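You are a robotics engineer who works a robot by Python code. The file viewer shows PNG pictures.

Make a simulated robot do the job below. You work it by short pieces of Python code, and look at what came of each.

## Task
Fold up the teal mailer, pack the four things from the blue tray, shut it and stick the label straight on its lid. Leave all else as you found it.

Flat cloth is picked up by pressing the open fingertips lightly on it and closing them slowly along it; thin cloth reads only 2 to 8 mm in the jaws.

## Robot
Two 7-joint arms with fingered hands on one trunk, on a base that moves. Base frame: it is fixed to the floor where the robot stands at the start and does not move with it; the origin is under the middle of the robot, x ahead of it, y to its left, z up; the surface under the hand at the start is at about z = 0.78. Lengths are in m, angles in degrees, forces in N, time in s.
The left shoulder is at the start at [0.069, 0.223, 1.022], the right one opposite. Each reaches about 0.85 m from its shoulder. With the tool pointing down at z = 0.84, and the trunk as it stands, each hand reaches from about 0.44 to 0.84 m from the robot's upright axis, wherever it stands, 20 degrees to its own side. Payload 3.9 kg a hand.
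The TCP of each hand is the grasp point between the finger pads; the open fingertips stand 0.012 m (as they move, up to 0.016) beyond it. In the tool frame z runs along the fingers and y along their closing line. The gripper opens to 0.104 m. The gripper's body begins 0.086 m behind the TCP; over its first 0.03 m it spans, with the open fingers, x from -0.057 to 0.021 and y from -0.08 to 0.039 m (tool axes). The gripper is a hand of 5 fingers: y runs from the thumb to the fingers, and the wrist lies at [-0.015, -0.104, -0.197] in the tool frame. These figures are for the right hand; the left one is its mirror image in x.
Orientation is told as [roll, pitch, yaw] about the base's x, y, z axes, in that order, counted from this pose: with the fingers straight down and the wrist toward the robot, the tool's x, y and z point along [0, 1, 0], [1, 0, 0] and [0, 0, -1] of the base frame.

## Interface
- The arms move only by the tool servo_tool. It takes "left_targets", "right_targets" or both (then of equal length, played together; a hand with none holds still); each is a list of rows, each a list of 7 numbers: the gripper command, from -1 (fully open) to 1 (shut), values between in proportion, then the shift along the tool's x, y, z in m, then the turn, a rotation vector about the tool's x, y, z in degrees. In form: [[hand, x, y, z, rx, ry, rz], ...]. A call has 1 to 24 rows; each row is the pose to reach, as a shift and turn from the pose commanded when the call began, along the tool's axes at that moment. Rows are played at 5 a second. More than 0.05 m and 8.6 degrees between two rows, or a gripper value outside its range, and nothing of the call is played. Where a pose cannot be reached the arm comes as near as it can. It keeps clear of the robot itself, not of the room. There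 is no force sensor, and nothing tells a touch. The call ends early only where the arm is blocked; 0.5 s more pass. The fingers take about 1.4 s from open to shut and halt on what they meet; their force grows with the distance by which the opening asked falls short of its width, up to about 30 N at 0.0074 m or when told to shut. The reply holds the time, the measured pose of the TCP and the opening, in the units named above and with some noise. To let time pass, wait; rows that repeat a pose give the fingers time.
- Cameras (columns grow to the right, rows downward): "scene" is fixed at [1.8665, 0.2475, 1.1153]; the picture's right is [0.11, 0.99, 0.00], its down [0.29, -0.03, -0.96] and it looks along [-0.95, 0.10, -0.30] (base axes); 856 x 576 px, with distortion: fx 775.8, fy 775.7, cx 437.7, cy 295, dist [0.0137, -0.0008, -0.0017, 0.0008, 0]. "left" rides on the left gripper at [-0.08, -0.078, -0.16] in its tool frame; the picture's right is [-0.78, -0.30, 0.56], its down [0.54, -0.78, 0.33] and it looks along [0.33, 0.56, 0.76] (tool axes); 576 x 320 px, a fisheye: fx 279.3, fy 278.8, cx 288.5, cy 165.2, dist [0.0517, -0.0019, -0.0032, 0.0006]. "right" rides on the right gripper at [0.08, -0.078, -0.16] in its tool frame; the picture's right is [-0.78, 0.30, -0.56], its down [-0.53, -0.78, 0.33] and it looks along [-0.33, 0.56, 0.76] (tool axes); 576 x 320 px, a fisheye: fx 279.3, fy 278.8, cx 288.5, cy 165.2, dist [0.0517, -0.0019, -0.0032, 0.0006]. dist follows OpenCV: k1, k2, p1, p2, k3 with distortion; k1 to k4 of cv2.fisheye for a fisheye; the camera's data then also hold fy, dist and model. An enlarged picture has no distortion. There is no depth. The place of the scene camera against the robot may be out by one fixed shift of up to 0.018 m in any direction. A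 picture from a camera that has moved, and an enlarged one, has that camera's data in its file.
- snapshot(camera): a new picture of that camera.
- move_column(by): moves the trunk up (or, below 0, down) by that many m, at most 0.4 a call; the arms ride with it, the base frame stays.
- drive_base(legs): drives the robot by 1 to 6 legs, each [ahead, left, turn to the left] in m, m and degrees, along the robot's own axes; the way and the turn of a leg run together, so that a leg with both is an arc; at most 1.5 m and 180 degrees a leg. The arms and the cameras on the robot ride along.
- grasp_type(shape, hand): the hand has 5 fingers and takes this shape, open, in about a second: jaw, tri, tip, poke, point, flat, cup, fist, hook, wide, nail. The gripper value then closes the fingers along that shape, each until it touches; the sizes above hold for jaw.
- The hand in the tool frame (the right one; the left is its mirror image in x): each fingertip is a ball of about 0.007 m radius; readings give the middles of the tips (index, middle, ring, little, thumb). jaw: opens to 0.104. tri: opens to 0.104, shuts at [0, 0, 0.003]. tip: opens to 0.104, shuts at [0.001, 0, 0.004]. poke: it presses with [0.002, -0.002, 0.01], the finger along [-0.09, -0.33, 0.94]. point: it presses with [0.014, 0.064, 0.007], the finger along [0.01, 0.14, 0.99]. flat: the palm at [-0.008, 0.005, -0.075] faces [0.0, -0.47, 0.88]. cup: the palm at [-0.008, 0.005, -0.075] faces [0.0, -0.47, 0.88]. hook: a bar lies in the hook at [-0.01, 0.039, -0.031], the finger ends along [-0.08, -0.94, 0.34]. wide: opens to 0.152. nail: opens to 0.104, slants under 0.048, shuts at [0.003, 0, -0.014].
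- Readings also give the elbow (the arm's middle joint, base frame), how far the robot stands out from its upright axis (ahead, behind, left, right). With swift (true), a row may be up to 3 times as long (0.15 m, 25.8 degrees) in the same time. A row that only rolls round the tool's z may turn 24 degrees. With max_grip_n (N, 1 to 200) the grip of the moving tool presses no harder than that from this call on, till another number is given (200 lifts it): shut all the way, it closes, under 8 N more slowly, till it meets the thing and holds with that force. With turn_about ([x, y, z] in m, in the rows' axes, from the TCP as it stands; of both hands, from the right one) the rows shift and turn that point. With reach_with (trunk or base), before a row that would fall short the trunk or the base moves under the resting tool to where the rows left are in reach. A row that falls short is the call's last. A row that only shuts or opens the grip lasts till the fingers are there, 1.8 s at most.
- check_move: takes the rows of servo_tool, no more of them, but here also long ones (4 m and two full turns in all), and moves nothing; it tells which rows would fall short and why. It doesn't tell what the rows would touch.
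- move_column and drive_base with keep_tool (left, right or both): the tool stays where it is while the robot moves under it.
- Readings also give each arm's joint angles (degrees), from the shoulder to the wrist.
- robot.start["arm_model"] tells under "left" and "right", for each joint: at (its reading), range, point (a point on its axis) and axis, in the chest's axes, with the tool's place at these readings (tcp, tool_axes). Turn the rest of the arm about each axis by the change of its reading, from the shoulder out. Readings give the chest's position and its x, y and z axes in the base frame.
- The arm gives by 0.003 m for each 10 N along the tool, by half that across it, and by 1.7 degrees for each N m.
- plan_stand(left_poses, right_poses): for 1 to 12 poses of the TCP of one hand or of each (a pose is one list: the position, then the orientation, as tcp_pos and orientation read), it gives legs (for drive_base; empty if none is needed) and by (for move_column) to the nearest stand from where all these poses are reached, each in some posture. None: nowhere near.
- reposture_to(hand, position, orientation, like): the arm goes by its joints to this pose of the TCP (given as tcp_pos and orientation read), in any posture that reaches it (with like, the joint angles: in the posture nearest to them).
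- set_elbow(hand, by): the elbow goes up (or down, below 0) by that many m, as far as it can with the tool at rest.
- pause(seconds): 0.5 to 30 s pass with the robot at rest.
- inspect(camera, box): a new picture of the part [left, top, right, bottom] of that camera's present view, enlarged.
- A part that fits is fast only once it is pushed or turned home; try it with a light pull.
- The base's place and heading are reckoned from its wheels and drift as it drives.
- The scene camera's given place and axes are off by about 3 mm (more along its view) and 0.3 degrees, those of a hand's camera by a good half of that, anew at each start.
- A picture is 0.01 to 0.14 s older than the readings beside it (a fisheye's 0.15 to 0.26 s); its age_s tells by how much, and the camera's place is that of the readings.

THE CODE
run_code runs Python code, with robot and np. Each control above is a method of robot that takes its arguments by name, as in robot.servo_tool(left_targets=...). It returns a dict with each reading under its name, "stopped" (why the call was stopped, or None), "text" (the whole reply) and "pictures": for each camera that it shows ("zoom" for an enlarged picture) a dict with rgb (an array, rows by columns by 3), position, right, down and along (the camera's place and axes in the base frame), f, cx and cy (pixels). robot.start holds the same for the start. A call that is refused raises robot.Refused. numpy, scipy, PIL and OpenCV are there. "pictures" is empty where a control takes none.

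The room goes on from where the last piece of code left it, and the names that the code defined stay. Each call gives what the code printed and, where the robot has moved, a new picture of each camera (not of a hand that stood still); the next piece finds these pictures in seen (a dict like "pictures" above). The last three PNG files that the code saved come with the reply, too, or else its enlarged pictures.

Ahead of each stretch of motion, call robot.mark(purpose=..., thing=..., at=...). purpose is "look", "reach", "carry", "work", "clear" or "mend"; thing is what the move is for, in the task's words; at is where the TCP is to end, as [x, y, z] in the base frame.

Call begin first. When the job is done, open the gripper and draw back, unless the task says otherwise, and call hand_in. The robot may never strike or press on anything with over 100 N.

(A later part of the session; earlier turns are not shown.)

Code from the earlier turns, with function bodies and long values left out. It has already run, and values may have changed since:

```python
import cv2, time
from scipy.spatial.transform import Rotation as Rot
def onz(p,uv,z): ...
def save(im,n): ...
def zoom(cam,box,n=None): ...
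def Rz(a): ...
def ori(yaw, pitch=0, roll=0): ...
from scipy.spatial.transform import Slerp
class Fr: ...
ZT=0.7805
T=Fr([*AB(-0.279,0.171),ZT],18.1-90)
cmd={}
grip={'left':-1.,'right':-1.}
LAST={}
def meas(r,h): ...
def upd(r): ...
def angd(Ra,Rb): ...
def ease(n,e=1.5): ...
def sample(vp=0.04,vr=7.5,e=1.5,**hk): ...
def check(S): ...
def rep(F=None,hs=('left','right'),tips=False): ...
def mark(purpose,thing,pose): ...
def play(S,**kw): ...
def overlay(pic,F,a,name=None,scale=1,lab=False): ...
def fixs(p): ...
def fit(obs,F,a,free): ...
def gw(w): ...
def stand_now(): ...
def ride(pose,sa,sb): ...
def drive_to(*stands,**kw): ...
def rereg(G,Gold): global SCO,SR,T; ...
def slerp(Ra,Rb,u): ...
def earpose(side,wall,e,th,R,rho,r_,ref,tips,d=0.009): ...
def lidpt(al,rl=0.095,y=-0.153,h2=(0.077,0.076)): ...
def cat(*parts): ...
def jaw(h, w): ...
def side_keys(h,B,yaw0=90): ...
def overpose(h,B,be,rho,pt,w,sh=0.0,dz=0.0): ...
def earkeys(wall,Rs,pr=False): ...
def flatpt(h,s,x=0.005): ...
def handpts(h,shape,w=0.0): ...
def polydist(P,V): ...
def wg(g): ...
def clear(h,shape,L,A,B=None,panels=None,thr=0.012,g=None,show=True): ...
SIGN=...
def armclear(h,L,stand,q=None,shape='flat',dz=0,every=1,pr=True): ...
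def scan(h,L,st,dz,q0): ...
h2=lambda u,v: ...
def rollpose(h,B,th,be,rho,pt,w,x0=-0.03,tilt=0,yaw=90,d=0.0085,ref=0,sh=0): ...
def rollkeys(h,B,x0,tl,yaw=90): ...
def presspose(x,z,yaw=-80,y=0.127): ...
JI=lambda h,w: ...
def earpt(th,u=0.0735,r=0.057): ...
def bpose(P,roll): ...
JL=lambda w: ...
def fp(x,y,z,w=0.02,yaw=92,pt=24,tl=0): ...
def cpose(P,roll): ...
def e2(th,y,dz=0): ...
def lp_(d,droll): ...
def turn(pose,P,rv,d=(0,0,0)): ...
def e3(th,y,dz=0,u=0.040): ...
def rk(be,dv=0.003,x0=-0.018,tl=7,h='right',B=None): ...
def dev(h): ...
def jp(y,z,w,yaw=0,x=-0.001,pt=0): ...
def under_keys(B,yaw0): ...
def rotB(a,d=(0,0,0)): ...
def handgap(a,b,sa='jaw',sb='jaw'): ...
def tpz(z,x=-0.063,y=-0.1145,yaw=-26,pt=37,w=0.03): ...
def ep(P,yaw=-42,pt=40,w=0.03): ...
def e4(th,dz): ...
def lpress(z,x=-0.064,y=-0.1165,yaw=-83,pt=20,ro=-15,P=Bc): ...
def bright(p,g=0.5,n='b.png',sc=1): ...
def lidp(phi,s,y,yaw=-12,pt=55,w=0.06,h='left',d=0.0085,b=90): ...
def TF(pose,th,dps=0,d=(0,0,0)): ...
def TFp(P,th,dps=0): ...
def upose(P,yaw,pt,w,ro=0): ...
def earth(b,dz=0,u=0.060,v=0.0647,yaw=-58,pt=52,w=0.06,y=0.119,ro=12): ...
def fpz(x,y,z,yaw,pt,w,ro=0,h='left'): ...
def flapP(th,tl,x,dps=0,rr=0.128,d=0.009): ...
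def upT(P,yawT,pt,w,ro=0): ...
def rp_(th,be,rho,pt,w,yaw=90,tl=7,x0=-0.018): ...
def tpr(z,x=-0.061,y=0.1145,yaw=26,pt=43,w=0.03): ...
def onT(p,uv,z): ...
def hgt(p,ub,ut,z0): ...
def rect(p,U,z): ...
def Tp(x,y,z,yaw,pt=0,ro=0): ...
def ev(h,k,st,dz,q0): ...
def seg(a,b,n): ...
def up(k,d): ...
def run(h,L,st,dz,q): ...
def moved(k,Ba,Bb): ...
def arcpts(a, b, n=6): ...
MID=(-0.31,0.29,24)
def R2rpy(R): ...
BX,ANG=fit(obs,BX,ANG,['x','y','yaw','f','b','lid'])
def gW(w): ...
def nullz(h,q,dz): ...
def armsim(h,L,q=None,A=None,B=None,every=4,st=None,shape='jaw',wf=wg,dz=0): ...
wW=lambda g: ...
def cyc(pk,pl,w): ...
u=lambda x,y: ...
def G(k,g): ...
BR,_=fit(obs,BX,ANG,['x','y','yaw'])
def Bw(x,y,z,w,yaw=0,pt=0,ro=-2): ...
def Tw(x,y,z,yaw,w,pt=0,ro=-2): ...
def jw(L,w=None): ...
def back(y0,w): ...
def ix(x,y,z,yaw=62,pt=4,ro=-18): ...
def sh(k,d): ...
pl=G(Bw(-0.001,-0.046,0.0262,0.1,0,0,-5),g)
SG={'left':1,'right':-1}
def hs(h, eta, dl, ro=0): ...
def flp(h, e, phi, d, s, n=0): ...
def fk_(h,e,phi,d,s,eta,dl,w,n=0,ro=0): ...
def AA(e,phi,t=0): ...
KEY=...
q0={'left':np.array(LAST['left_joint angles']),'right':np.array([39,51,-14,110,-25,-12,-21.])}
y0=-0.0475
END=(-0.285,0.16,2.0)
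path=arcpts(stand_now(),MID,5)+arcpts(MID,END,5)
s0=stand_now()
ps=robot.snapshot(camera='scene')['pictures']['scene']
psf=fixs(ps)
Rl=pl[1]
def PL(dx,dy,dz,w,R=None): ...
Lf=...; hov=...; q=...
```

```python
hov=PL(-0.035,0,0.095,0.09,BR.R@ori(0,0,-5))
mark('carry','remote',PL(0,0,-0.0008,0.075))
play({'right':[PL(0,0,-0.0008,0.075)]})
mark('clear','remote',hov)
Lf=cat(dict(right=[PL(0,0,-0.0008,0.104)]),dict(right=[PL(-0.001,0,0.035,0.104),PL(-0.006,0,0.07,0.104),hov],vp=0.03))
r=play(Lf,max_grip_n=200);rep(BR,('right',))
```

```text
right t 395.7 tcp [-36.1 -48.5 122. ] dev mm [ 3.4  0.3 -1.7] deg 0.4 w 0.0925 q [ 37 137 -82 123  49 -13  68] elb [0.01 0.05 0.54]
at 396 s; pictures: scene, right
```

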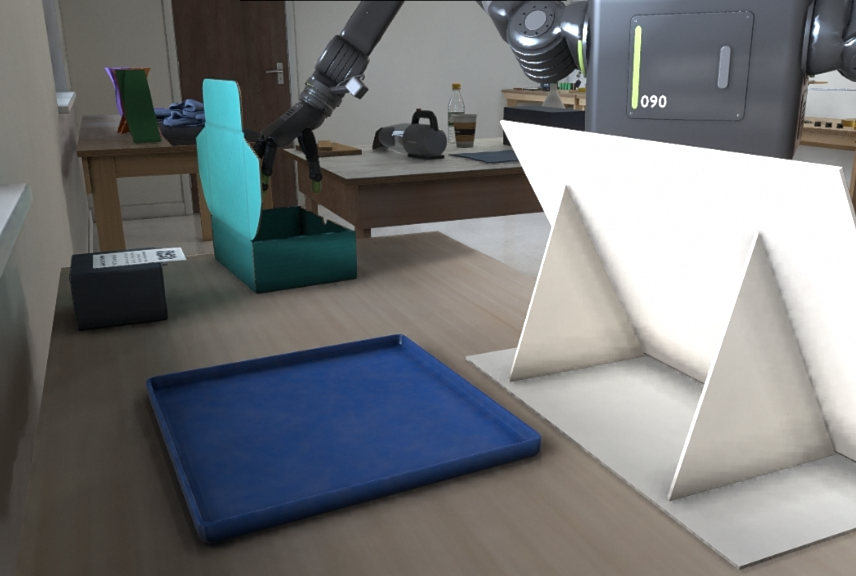

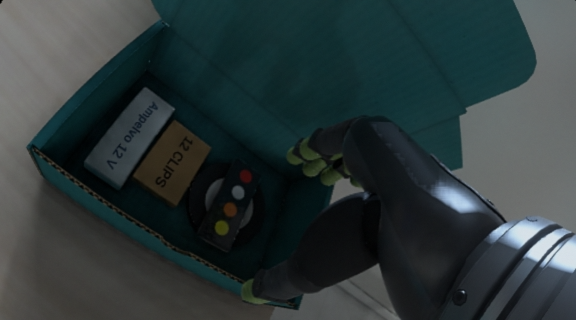

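```python
pref=robot.snapshot(camera='right')['pictures']['right']
END=(-0.265,0.17,-2.0)
mark('reach','teal mailer lid flaps',cmd['right'])
r=upd(robot.grasp_type(shape='jaw',hand='right'));grip['right']=-1
r=upd(robot.set_elbow(hand='right',by=-0.13));print(r['stopped']);rep(BR,('right',))
q=np.array(LAST['right_joint angles']);s0=stand_now()
for i,st in enumerate(arcpts(s0,MID,5)+arcpts(MID,END,5)):
    q,e,m,sg,W=ev('right',hov,st,0,q)
    kl=ride(cmd['left'],s0,st);P,r_,nm=handpts('left','jaw',0.03);P=T.l(kl[0]+P@kl[1].T);sh_=min((polydist(P,V)-r_).min() for V in SIGN)
    print(np.round(st,2),q.round(0).astype(int),'e%.3f m%d'%(e,m),'elb',W[3].round(2),'left-sign %d'%(sh_*1000),'left z %.3f'%(P[:,2]-r_).min())
```

```text
None
right t 398.1 tcp [-36.6 -48.8 122.2] dev mm [ 2.9  0.  -1.5] deg 0.4 w 0.1028 q [ 76 136 -92 123  68 -40  32] elb [-0.06 -0.01  0.42]
[-0.23  0.43 36.44] [ 76 125 -88 125  61 -47  44] e0.000 m18 elb [-0.04 -0.06  0.4 ] left-sign 141 left z 0.062
[-0.25  0.39 33.33] [ 76 113 -83 124  58 -54  51] e0.000 m19 elb [-0.02 -0.1   0.39] left-sign 136 left z 0.062
[-0.27  0.36 30.22] [ 76 100 -80 121  56 -61  55] e0.000 m22 elb [ 0.01 -0.12  0.36] left-sign 134 left z 0.062
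[-0.29  0.32 27.11] [ 76  87 -77 116  54 -67  56] e0.000 m28 elb [ 0.02 -0.14  0.34] left-sign 134 left z 0.062
[-0.31  0.29 24.  ] [ 77  74 -75 109  52 -71  55] e0.000 m35 elb [ 0.03 -0.15  0.32] left-sign 135 left z 0.062
[-0.3   0.27 18.8 ] [ 79  63 -76 107  50 -75  57] e0.000 m37 elb [ 0.04 -0.16  0.31] left-sign 95 left z 0.062
[-0.29  0.24 13.6 ] [ 80  53 -77 104  48 -78  58] e0.000 m37 elb [ 0.05 -0.16  0.3 ] left-sign 73 left z 0.062
[-0.28  0.22  8.4 ] [ 81  42 -78 100  47 -79  58] e0.000 m35 elb [ 0.06 -0.16  0.3 ] left-sign 87 left z 0.062
[-0.27  0.2   3.2 ] [ 83  31 -80  95  47 -80  59] e0.000 m35 elb [ 0.06 -0.17  0.3 ] left-sign 128 left z 0.062
[-0.26  0.17 -2.  ] [ 84  21 -81  88  46 -79  58] e0.000 m35 elb [ 0.06 -0.16  0.3 ] left-sign 166 left z 0.062
at 398 s; pictures: scene, right
```

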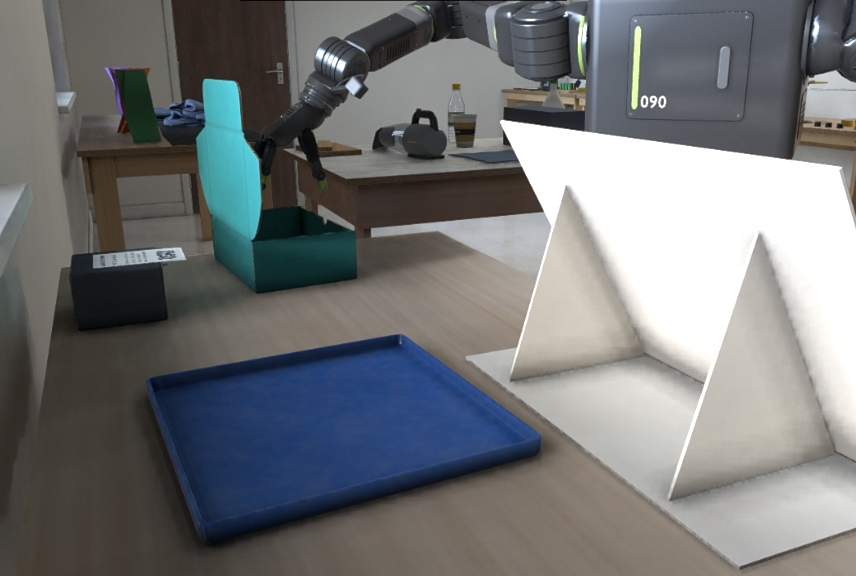

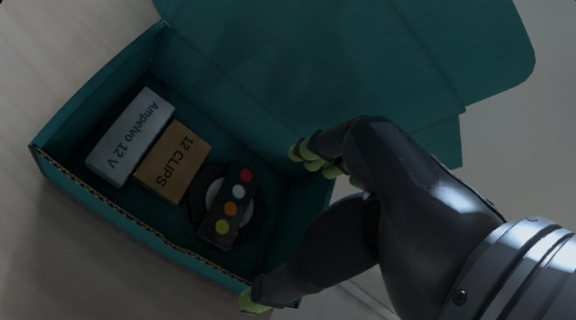

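```python
pref=robot.snapshot(camera='right')['pictures']['right']
r=drive_to(MID,END,keep_tool='right');print(r['text'][:400]);rep(BR)
```

```text
stopped None stand [-0.262  0.167 -1.347]
time: 406.9
left_tcp_pos: [0.7797, 0.4411, 0.8654]
left_orientation: [-0.2, -40.1, -97.5]
left_width: 0.0328
left_shape: jaw
left_fingertips: [[-0.0076, 0.0233, 0.0037], [0.0105, 0.023, 0.0036], [0.0287, 0.0229, -0.0005], [0.0418, 0.0245, -0.0136], [0.0, -0.0236, 0.0028]]
left_joint angles: [-39.3, 51.1, 13.3, 137.6, 24.8, -12.2, 20.9]
left_elbow: [0.8714, 0.9451, 0.9747]
right_tcp_pos: [0.5679, 0
left t 406.9 tcp [-211.1  271.7   84.9] dev mm [-2.2  0.9 -0.1] deg 0.2 w 0.0328 q [-39  51  13 138  25 -12  21] elb [-0.35  0.65  0.19]
right t 406.9 tcp [-32.6 -41.9 122.4] dev mm [ 6.9  6.9 -1.3] deg 0.6 w 0.1028 q [ 85  21 -82  89  47 -78  59] elb [ 0.07 -0.16  0.3 ]
at 407 s; pictures: scene, right, left
```

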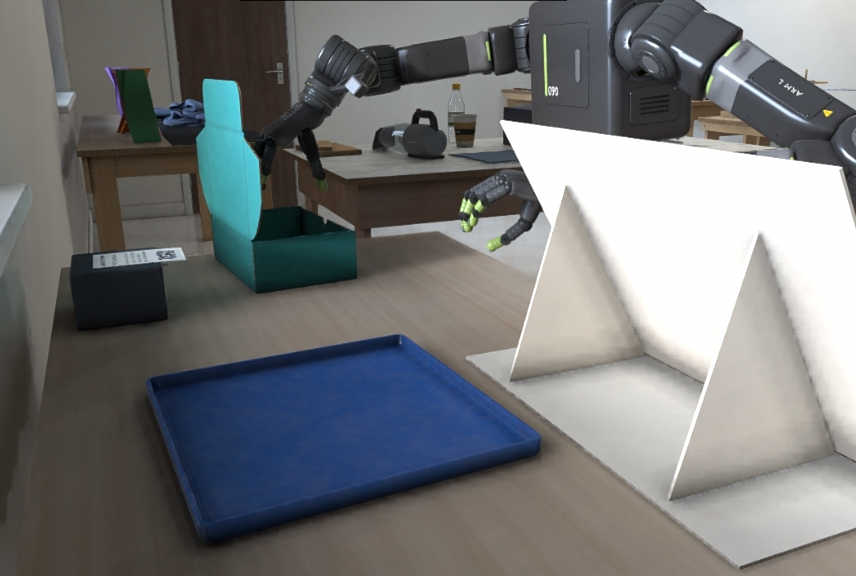

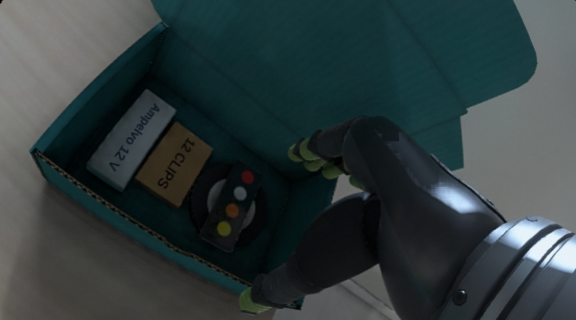

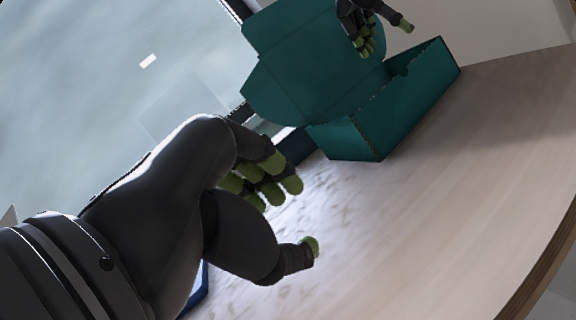

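```python
cmd['right']=meas(LAST,'right');cmd['left']=meas(LAST,'left')
pR=robot.snapshot(camera='right')['pictures']['right'];pL=robot.snapshot(camera='left')['pictures']['left']
zL=zoom('left',[220,0,480,175]);
def br(p,g=0.55):
    q=dict(p);q['rgb']=(255*(p['rgb']/255.)**g).astype(np.uint8);return q
overlay(br(pR),BR,ANG,'r.png',2.5);overlay(br(zL),BR,ANG,'l.png',1.6);print(zL['rgb'].shape)
```

```text
(576, 576, 3)
at 407 s; pictures: r.png, l.png
```

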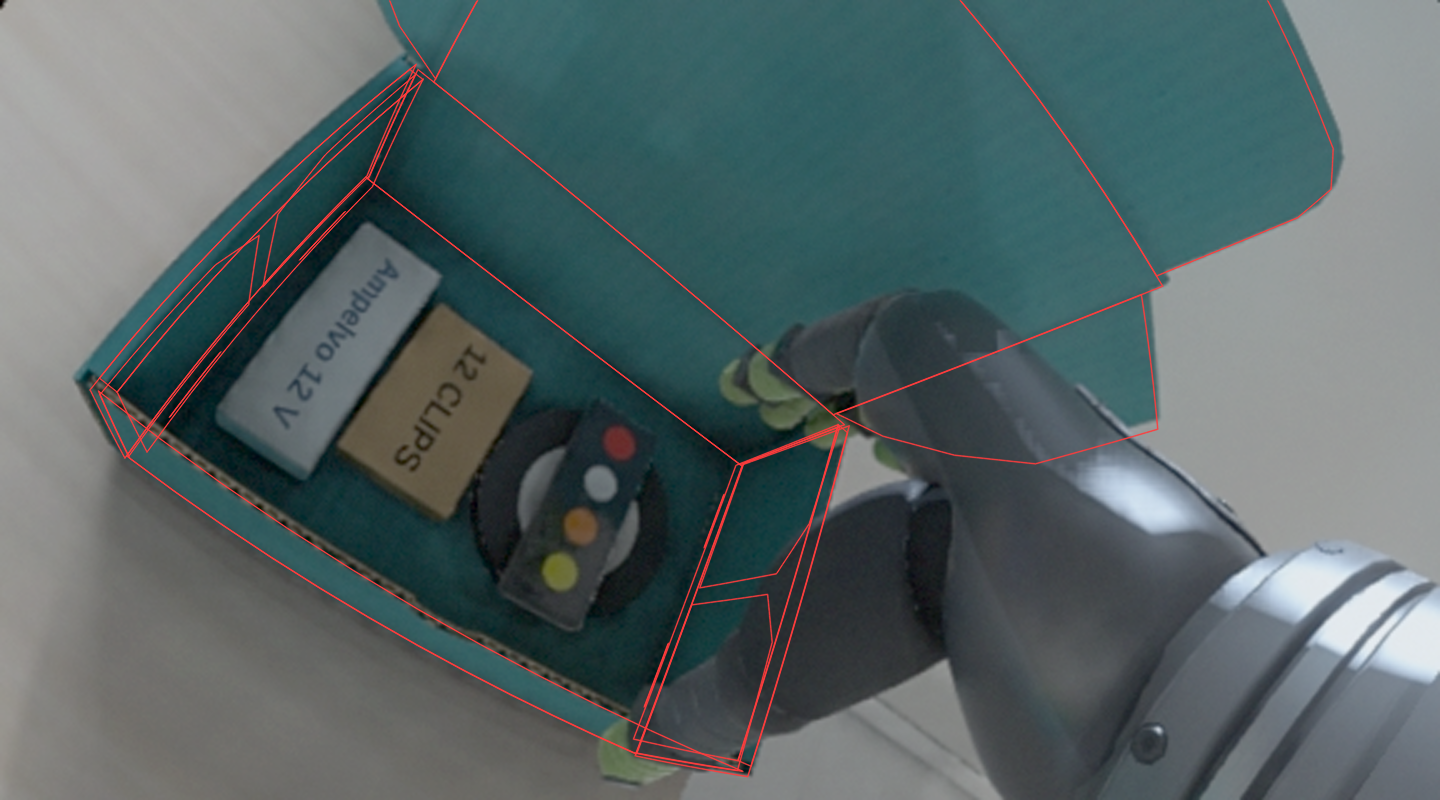

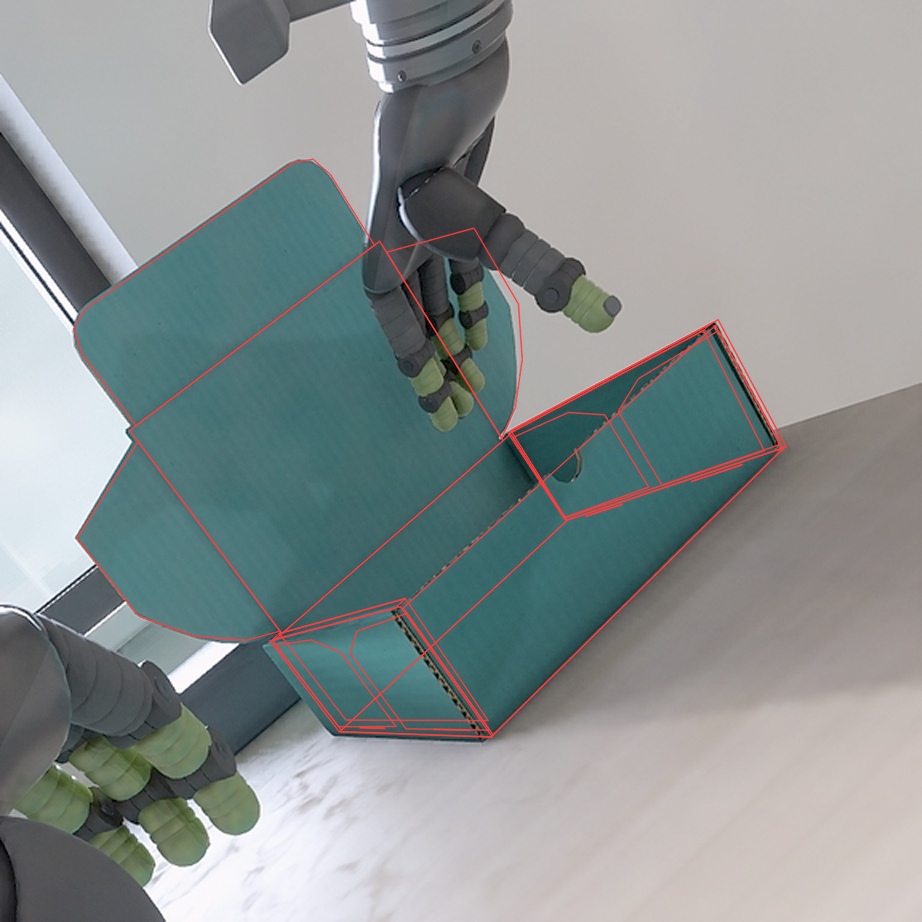

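```python
u=lambda p,s:((p[0]+0.5)/s-0.5,(p[1]+0.5)/s-0.5)
obs=[(pR,u((1166,281),2.5),'lid',1),(pR,u((1157,421),2.5),'dr',4),(pR,u((80,380),2.5),'sl',2),(pR,u((407,59),2.5),'sl',1),(pR,u((748,772),2.5),'sr',1),
 (zL,u((127,432),1.6),'lid',2),(zL,u((76,538),1.6),'dl',4),(zL,u((135,613),1.6),'dl',3),(zL,u((486,739),1.6),'sl',3),(zL,u((716,324),1.6),'sr',1),(zL,u((780,446),1.6),'sr',0),(zL,u((265,647),1.6),'sl',1)]
Gn,An=fit(obs,BR,ANG,['x','y','yaw','lid'])
fit(obs[:5],BR,ANG,['x','y','yaw','lid']);fit(obs[5:],BR,ANG,['x','y','yaw','lid'])
print(T.l(BX.o),BX.yaw-T.yaw)
```

```text
fit {'x': 1.1, 'y': 2.0, 'yaw': 0.3, 'lid': 0.6} -> {'lid': 2.1} T [0.3436 0.166 ] 7.1 res [-1.9 -0.2 -0.7  1.2  1.1  1.1  1.5  0.1 -0.9 -0.5 -0.2 -0.2 -1.5  1.1
  0.5  3.1  1.3 -0.1 -1.4 -0.9  0.6  1.7  0.9 -2.7]
fit {'x': 0.9, 'y': 2.4, 'yaw': 0.4, 'lid': 0.6} -> {'lid': 2.1} T [0.3434 0.1663] 7.2 res [-2.  -0.5 -0.8  0.9  0.8  1.3  1.   0.  -1.1 -0.6]
fit {'x': 1.6, 'y': 1.9, 'yaw': -0.0, 'lid': 1.4} -> {'lid': 2.9} T [0.3441 0.166 ] 6.8 res [ 0.4 -0.7 -1.   0.8  0.8  2.9  0.4  0.1 -1.5 -0.8  0.6  1.8  0.9 -2.9]
[0.3444321  0.16441762 0.        ] 6.621754042870492
at 407 s; pictures: none, as the robot has not moved
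```

```python
rereg(Fr(Gn.o,BX.yaw),BX);BX=Gn;BR=Gn;ANG=dict(An,dr=0)
HX=0.080
def flp(h,e,phi,d,s,n=0):
    e=np.radians(e);f=np.radians(phi);u=np.array([-np.cos(e),0,np.sin(e)]);v=np.array([-np.sin(e),0,-np.cos(e)]);y=np.array([0,SG[h],0.])
    return np.array([HX,0,0.0762])+s*u+0.109*y+d*(np.cos(f)*y+np.sin(f)*v)+n*(np.sin(f)*y-np.cos(f)*v)
def AA(e,phi,t=0): return dict(ANG,lid=180-ANG['b']-e,dl=phi,dr=phi,tuck=t)
E0=88.8;D0=0.042;S_0=0.118
def hp(h,x,y,z,eta,dl,w,ro=0): return (*BX.pose([x,SG[h]*y,z],hs(h,eta,dl,ro),np.array([0,0,0.003])),gw(w))
def mixR(A,B,u): return Slerp([0,1],Rot.from_matrix([A,B]))(u).as_matrix()
pre={h:fk_(h,E0,0,0.088,S_0,68,32,0.036) for h in SG}
kr=[(BX.w([-0.03,-0.13,0.16]),mixR(cmd['right'][1],pre['right'][1],0.4),gw(0.07)),(BX.w([0.02,-0.205,0.187]),mixR(cmd['right'][1],pre['right'][1],0.8),gw(0.045)),hp('right',0.062,0.212,0.194,68,32,0.036),pre['right']]
kl=[(BX.w([-0.08,0.25,0.15]),mixR(cmd['left'][1],pre['left'][1],0.5),gw(0.036)),hp('left',0.055,0.215,0.192,68,32,0.036),pre['left']]
SA=sample(left=kl,right=kr);check(SA)
FK=[(E0,p,D0,S_0,np.interp(p,[0,30,60,96],[68,53,39,24]),32,0.003) for p in (0,12,24,36,48,60,72,84,96)]
CK=[(e,96,D0,S_0,24,np.interp(e,[40,E0],[24,32]),0.008) for e in (80,70,60,50,40)]
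for h in SG:
    print(h,angd(cmd[h][1],pre[h][1]));clear(h,'jaw',SA[h],ANG,thr=0.012)
    q=armsim(h,SA[h]);armsim(h,[fk_(h,*k) for k in FK+CK],q=q,every=4)
for k in FK[::2]+CK[::2]:
    print(np.round(k[:2]),handgap(fk_('left',*k),fk_('right',*k)));clear('left','jaw',[fk_('left',*k)],AA(k[0],k[1]),thr=0.012)
```

```text
check(12 rows): every row is in reach
left 72.2871358878172
   0 [-35  52  12 137  27 -15  23] m7 elb [-0.34  0.65  0.19] wr [-0.07  0.51  0.18] sign162 box363
   4 [  0  49   1 127  40 -39  43] m16 elb [-0.22  0.63  0.13] wr [0.04 0.5  0.23] sign131 box304
   8 [ 28  37  -7 109  43 -56  60] m35 elb [-0.1   0.58  0.12] wr [0.15 0.5  0.27] sign103 box258
   11 [ 42  28 -12  93  40 -59  66] m50 elb [-0.03  0.53  0.13] wr [0.22 0.47 0.29] sign102 box191
 => left rows 12 margin 7 err 0.000 sign 97 box 191 table 68 jump 9
   0 [ 43  23 -15  93  34 -60  70] m46 elb [-0.02  0.51  0.13] wr [0.23 0.43 0.29] sign123 box165
   4 [ 38  12 -19 107  -4 -75  96] m35 elb [-0.04  0.45  0.09] wr [0.17 0.33 0.29] sign170 box177
   8 [ 40  -1 -27 101 -34 -89 111] m21 elb [-0.02  0.37  0.1 ] wr [0.17 0.22 0.29] sign240 box157
   12 [ 24   1 -32 111 -43 -82 120] m24 elb [-0.1   0.38  0.05] wr [0.09 0.22 0.21] sign248 box167
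   13 [ 20   2 -33 111 -46 -79 124] m25 elb [-0.12  0.38  0.04] wr [0.08 0.22 0.19] sign253 box161
 => left rows 14 margin 21 err 0.000 sign 123 box 157 table 24 jump 9
right 66.28756622024451
   0 [ 84  23 -81  90  48 -77  60] m38 elb [ 0.06 -0.18  0.3 ] wr [0.21 0.09 0.32] sign443 box172
   4 [ 77  42 -70  95  58 -60  62] m48 elb [ 0.   -0.27  0.29] wr [ 0.22 -0.06  0.33] sign589 box212
   8 [ 71  46 -60  80  78 -41  52] m48 elb [-0.02 -0.29  0.27] wr [ 0.26 -0.17  0.31] sign693 box227
   11 [ 70  37 -56  66  86 -36  46] m38 elb [ 0.01 -0.25  0.25] wr [ 0.3  -0.17  0.29] sign694 box191
 => right rows 12 margin 38 err 0.000 sign 443 box 172 table 262 jump 6
   0 [ 71  35 -60  70  77 -34  58] m42 elb [ 0.02 -0.24  0.25] wr [ 0.29 -0.12  0.29] sign659 box165
   4 [ 62  35 -56  94  23 -54 115] m49 elb [-0.   -0.24  0.22] wr [ 0.22 -0.04  0.29] sign629 box187
   8 [ 59  21 -54  97  -1 -81 130] m33 elb [ 0.02 -0.17  0.18] wr [0.19 0.06 0.29] sign537 box179
   12 [ 42  25 -52 110 -15 -78 137] m34 elb [-0.04 -0.19  0.12] wr [0.12 0.05 0.21] sign551 box167
   13 [ 38  26 -52 110 -20 -75 139] m32 elb [-0.06 -0.19  0.11] wr [0.1  0.05 0.19] sign553 box161
 => right rows 14 margin 32 err 0.000 sign 537 box 161 table 110 jump 21
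[89.  0.] (282, 'thumb', 'thumb')
  0 ['dl-fing -8']
[89. 24.] (272, 'thumb', 'thumb')
  0 ['dl-fing -4']
[89. 48.] (249, 'thumb', 'thumb')
  0 ['dl-fing 0']
[89. 72.] (182, 'cam', 'cam')
  0 ['dl-fing -1']
[89. 96.] (84, 'wrist', 'wrist')
  0 ['dl-fing -2']
[80 96] (86, 'wrist', 'wrist')
  0 ['dl-fing 0']
[60 96] (89, 'wrist', 'wrist')
  0 ['dl-fing 0']
[40 96] (93, 'wrist', 'wrist')
  0 ['efl-fing 12', 'dl-fing 0', 'sl-fing 7', 'rl-fing 7', 'il-fing 11']
at 407 s; pictures: scene
```

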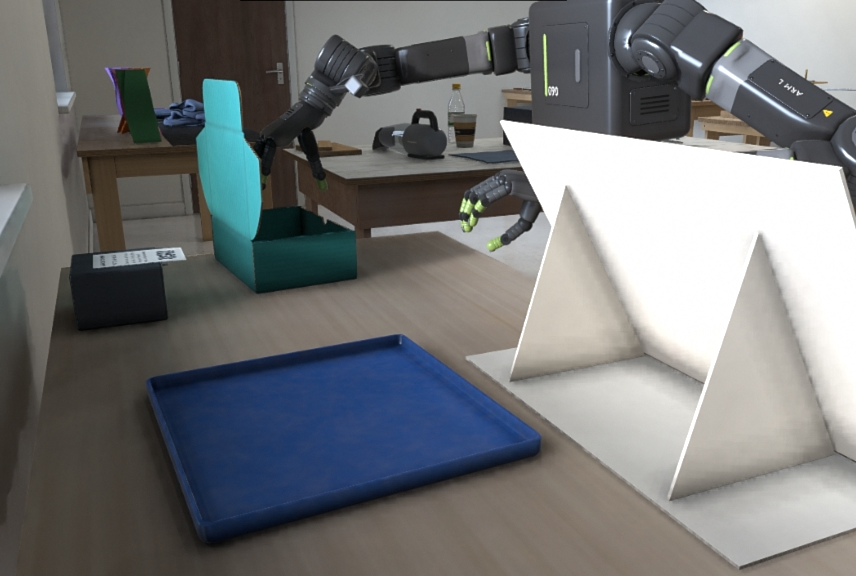

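```python
pre={h:fk_(h,E0,0,0.088,S_0,70,32,0.036) for h in SG}
kr[-1]=pre['right'];kl[-1]=pre['left']
SA=sample(left=kl,right=kr)
mark('reach','teal mailer lid flaps',pre['right'])
r=play(SA);rep(BX,tips=True)
```

```text
left t 410.4 tcp [ 80.7 195.  195.7] dev mm [ 4.  -4.4 -0.1] deg 0.2 w 0.0365 q [ 42  28 -11  92  42 -59  63] elb [-0.03  0.53  0.13]
   tips [[105.8, 197.0, 198.2], [103.0, 204.7, 184.1], [99.1, 217.2, 171.7], [94.1, 235.4, 167.0], [58.4, 183.1, 193.6]]
right t 410.4 tcp [  75.7 -202.8  196.7] dev mm [-1.  -3.4  0.9] deg 0.2 w 0.0356 q [ 70  37 -55  64  90 -38  40] elb [ 0.01 -0.25  0.25]
   tips [[101.5, -204.7, 198.8], [98.5, -213.7, 185.3], [95.6, -224.5, 174.5], [89.8, -243.8, 167.2], [51.5, -191.5, 195.6]]
at 410 s; pictures: scene, right, left
```

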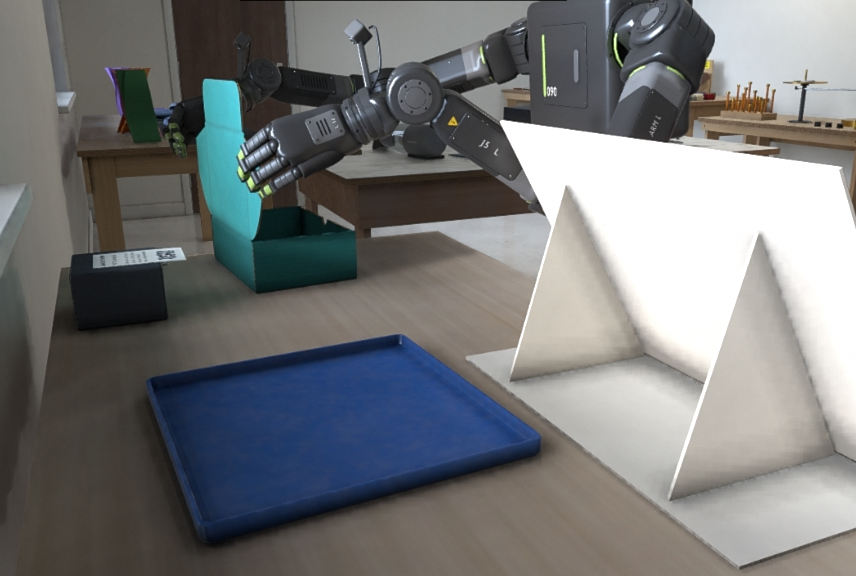

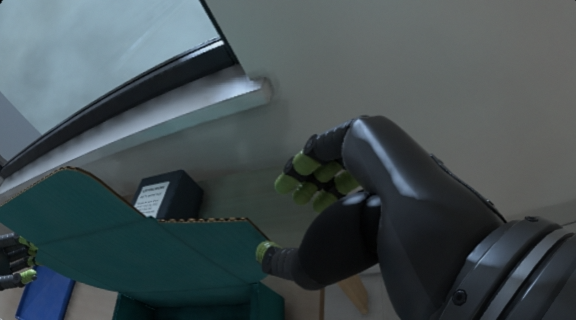

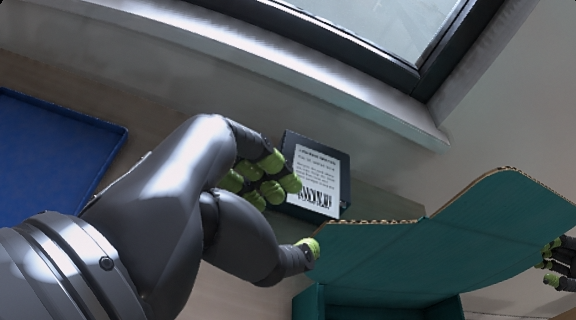

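```python
pR=robot.snapshot(camera='right')['pictures']['right'];pL=robot.snapshot(camera='left')['pictures']['left']
zLab1=zoom('left',[265,120,365,230]);zLab2=zoom('right',[115,155,215,235]);zLabS=fixs(zoom('scene',[60,225,200,335]))
a=overlay(br(pR),BX,ANG,None,2);b=overlay(br(pL),BX,ANG,None,2)
save(np.vstack([a[200:],b[200:]]),'rl.png')
save(np.hstack([cv2.resize(z['rgb'],None,fx=576/z['rgb'].shape[0],fy=576/z['rgb'].shape[0]) for z in (zLab1,zLab2)]),'lab.png');save(zLabS['rgb'],'labs.png');print(zLab1['rgb'].shape,zLab2['rgb'].shape,zLabS['rgb'].shape)
```

```text
(576, 576, 3) (576, 576, 3) (575, 856, 3)
at 410 s; pictures: rl.png, lab.png, labs.png
```

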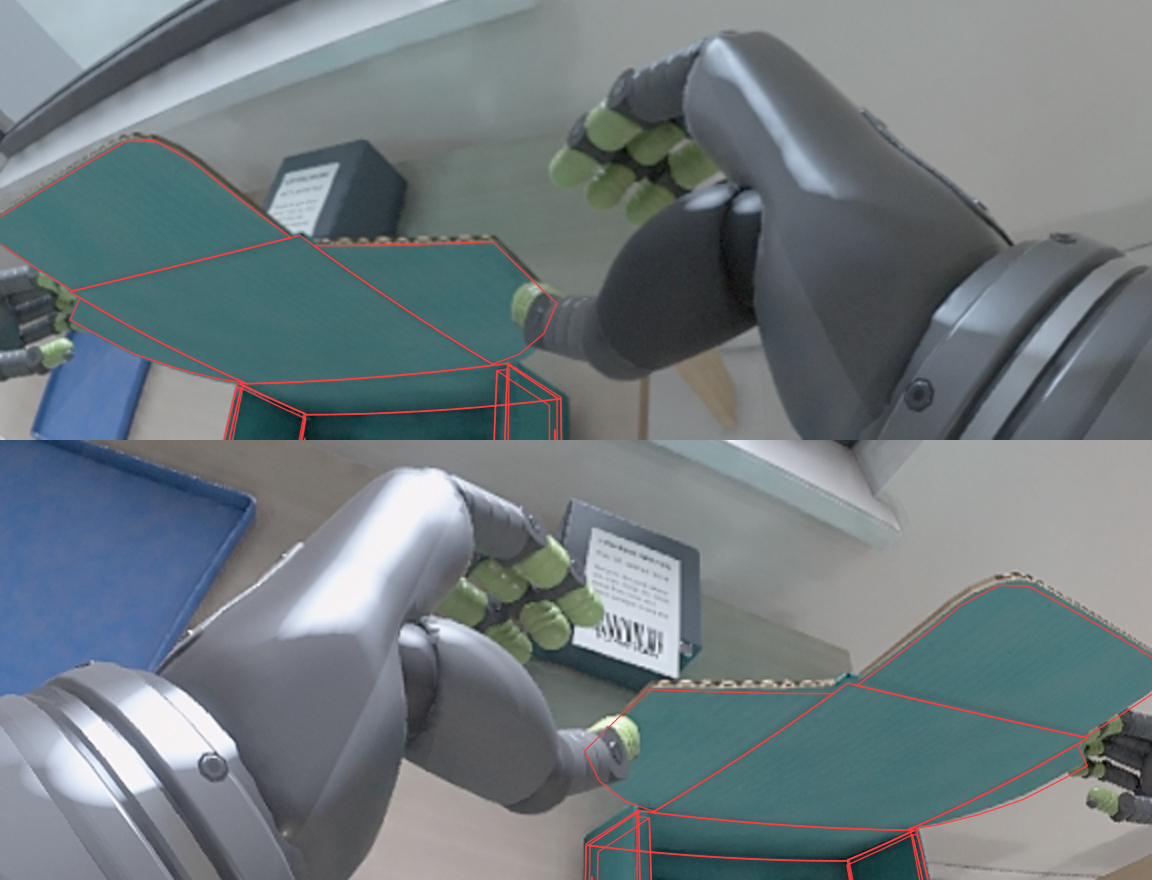

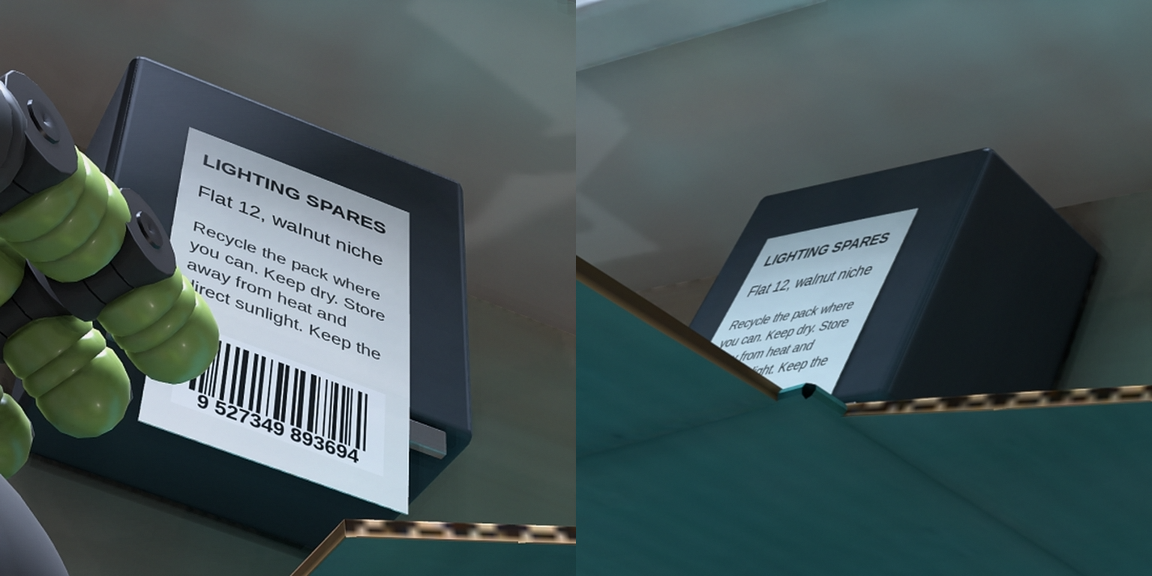

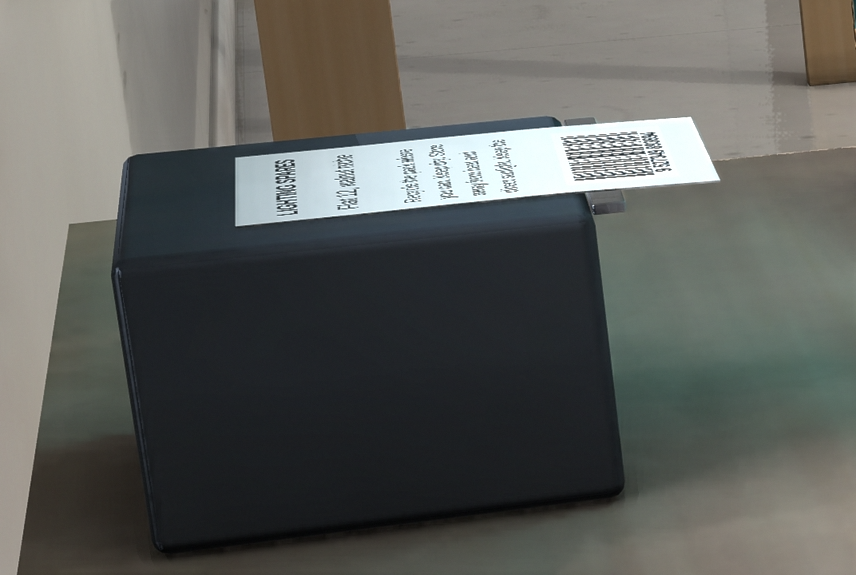

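```python
OFF={h:dev(h)/1000 for h in SG}
def oc(h,k): return (k[0]-BX.R@OFF[h],k[1],*k[2:])
g0={h:oc(h,fk_(h,E0,0,D0,S_0,70,32,0.022)) for h in SG}
mark('reach','teal mailer lid flaps',g0['right'])
S=cat(dict(left=[g0['left']],right=[g0['right']],vp=0.025))
for h in SG: S[h].append(G(g0[h],1.0))
r=play(S,max_grip_n=8);rep(BX,tips=True)
```

```text
left t 412.9 tcp [ 74.7 157.1 193.6] dev mm [ 2.1 -0.7 -2.2] deg 0.1 w 0.0032 q [ 42  24 -14  94  36 -60  67] elb [-0.02  0.51  0.13]
   tips [[81.4, 153.6, 196.9], [81.3, 162.2, 182.3], [83.0, 176.6, 170.5], [68.0, 188.7, 164.1], [67.1, 152.0, 192.8]]
right t 412.9 tcp [  78.1 -152.6  191.7] dev mm [ 0.4 -2.6 -3.1] deg 0.2 w 0.0038 q [ 70  35 -58  69  81 -35  52] elb [ 0.02 -0.24  0.25]
   tips [[82.0, -147.1, 195.2], [82.5, -157.5, 180.9], [82.5, -168.6, 168.6], [72.1, -185.0, 161.8], [67.0, -145.2, 190.4]]
at 413 s; pictures: scene, right, left
```

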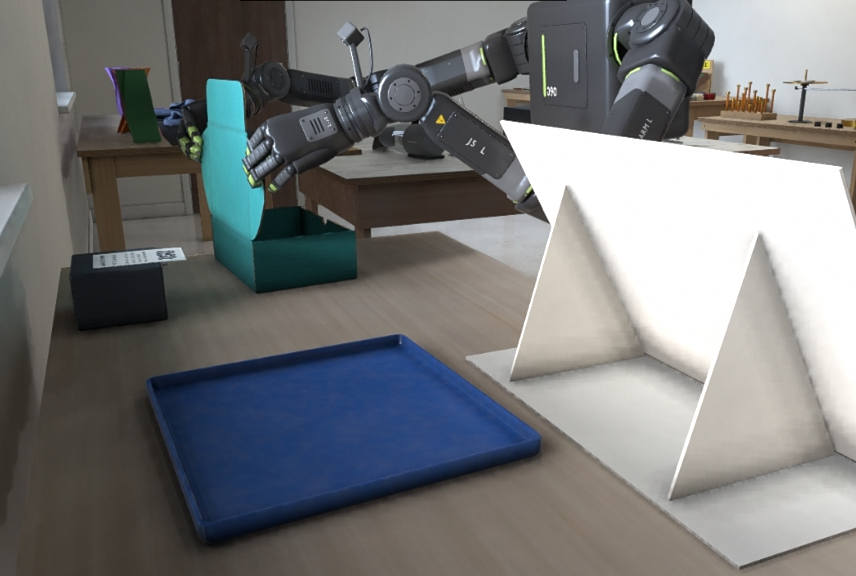

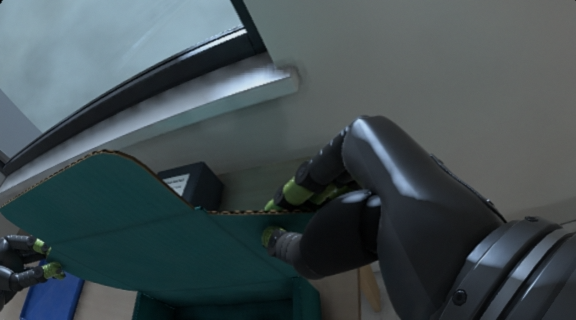

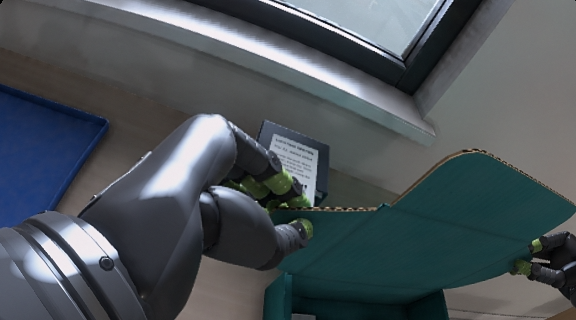

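```python
OFF={h:dev(h)/1000 for h in SG};DD={'left':0.0455,'right':0.0412};SS={'left':0.1155,'right':0.114};E0=87.8
def fold(h,p,e=E0,dl=32,g=1.0,n=0,eta=None): return G(oc(h,fk_(h,e,p,DD[h],SS[h],np.interp(p,[0,30,60,96],[70,54,39,24]) if eta is None else eta,dl,0,n)),g)
for h in SG: print(h,((fold(h,0)[0]-cmd[h][0])@BX.R*1000).round(1))
ph=[96*u for u in ease(14,1.5)]
S={h:[fold(h,p) for p in ph] for h in SG}
check(S)
mark('work','teal mailer lid flaps',S['right'][-1])
r=play(S);rep(BX,tips=True)
```

```text
left [-0.  -0.2 -0.4]
right [-3.3  0.   0. ]
check(14 rows): every row is in reach
left t 416.2 tcp [ 27.3 108.6 192.9] dev mm [ 1.4  2.6 -0.8] deg 0.8 w 0.0025 q [ 44   6 -36 103 -28 -95 118] elb [-0.01  0.4   0.11]
   tips [[38.4, 115.3, 195.1], [27.8, 116.0, 181.8], [18.9, 127.5, 169.7], [-1.8, 126.0, 164.3], [26.7, 100.3, 193.9]]
right t 416.2 tcp [  31.1 -111.4  194.3] dev mm [-0.8 -8.3  1. ] deg 0.5 w 0.0 q [ 61  24 -58  99   1 -82 134] elb [ 0.03 -0.18  0.19]
   tips [[40.0, -112.6, 197.1], [29.6, -116.0, 183.3], [19.8, -125.0, 171.0], [2.5, -125.9, 164.6], [29.9, -100.7, 193.4]]
at 416 s; pictures: scene, right, left
```

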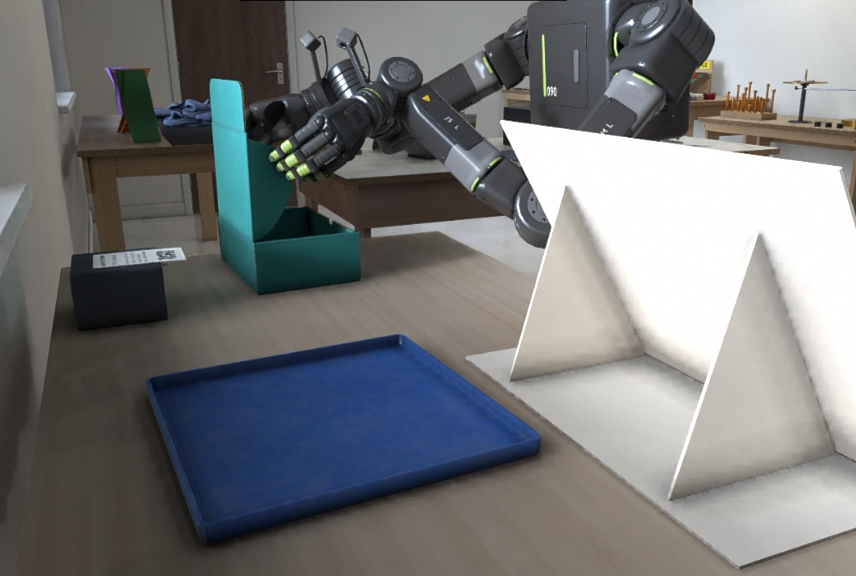

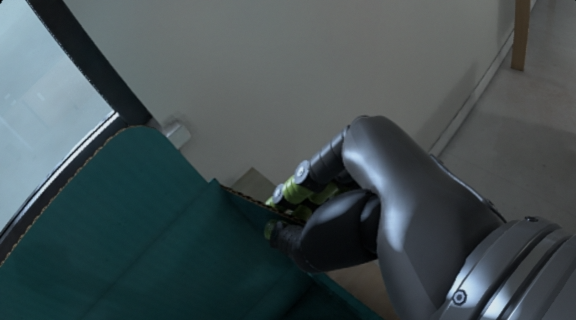

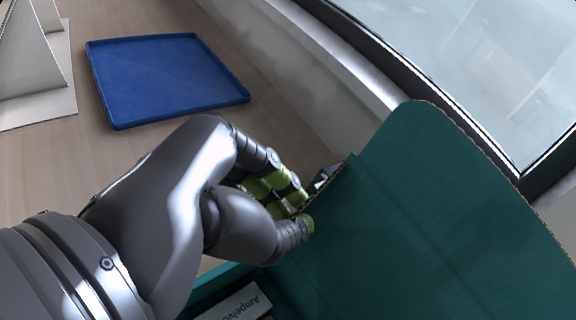

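```python
pR=robot.snapshot(camera='right')['pictures']['right'];pL=robot.snapshot(camera='left')['pictures']['left']
zs=fixs(zoom('scene',[170,60,420,310]))
A1=AA(85,92)
a=overlay(br(pR),BX,A1,None,2);b=overlay(br(pL),BX,A1,None,2)
save(np.vstack([a[200:],b[160:]]),'rl.png');overlay(br(zs,0.7),BX,A1,'s.png',1.5);bright(zs,0.7,'s0.png',1.5);print(zs['rgb'].shape)
```

```text
(575, 856, 3)
at 416 s; pictures: rl.png, s.png, s0.png
```

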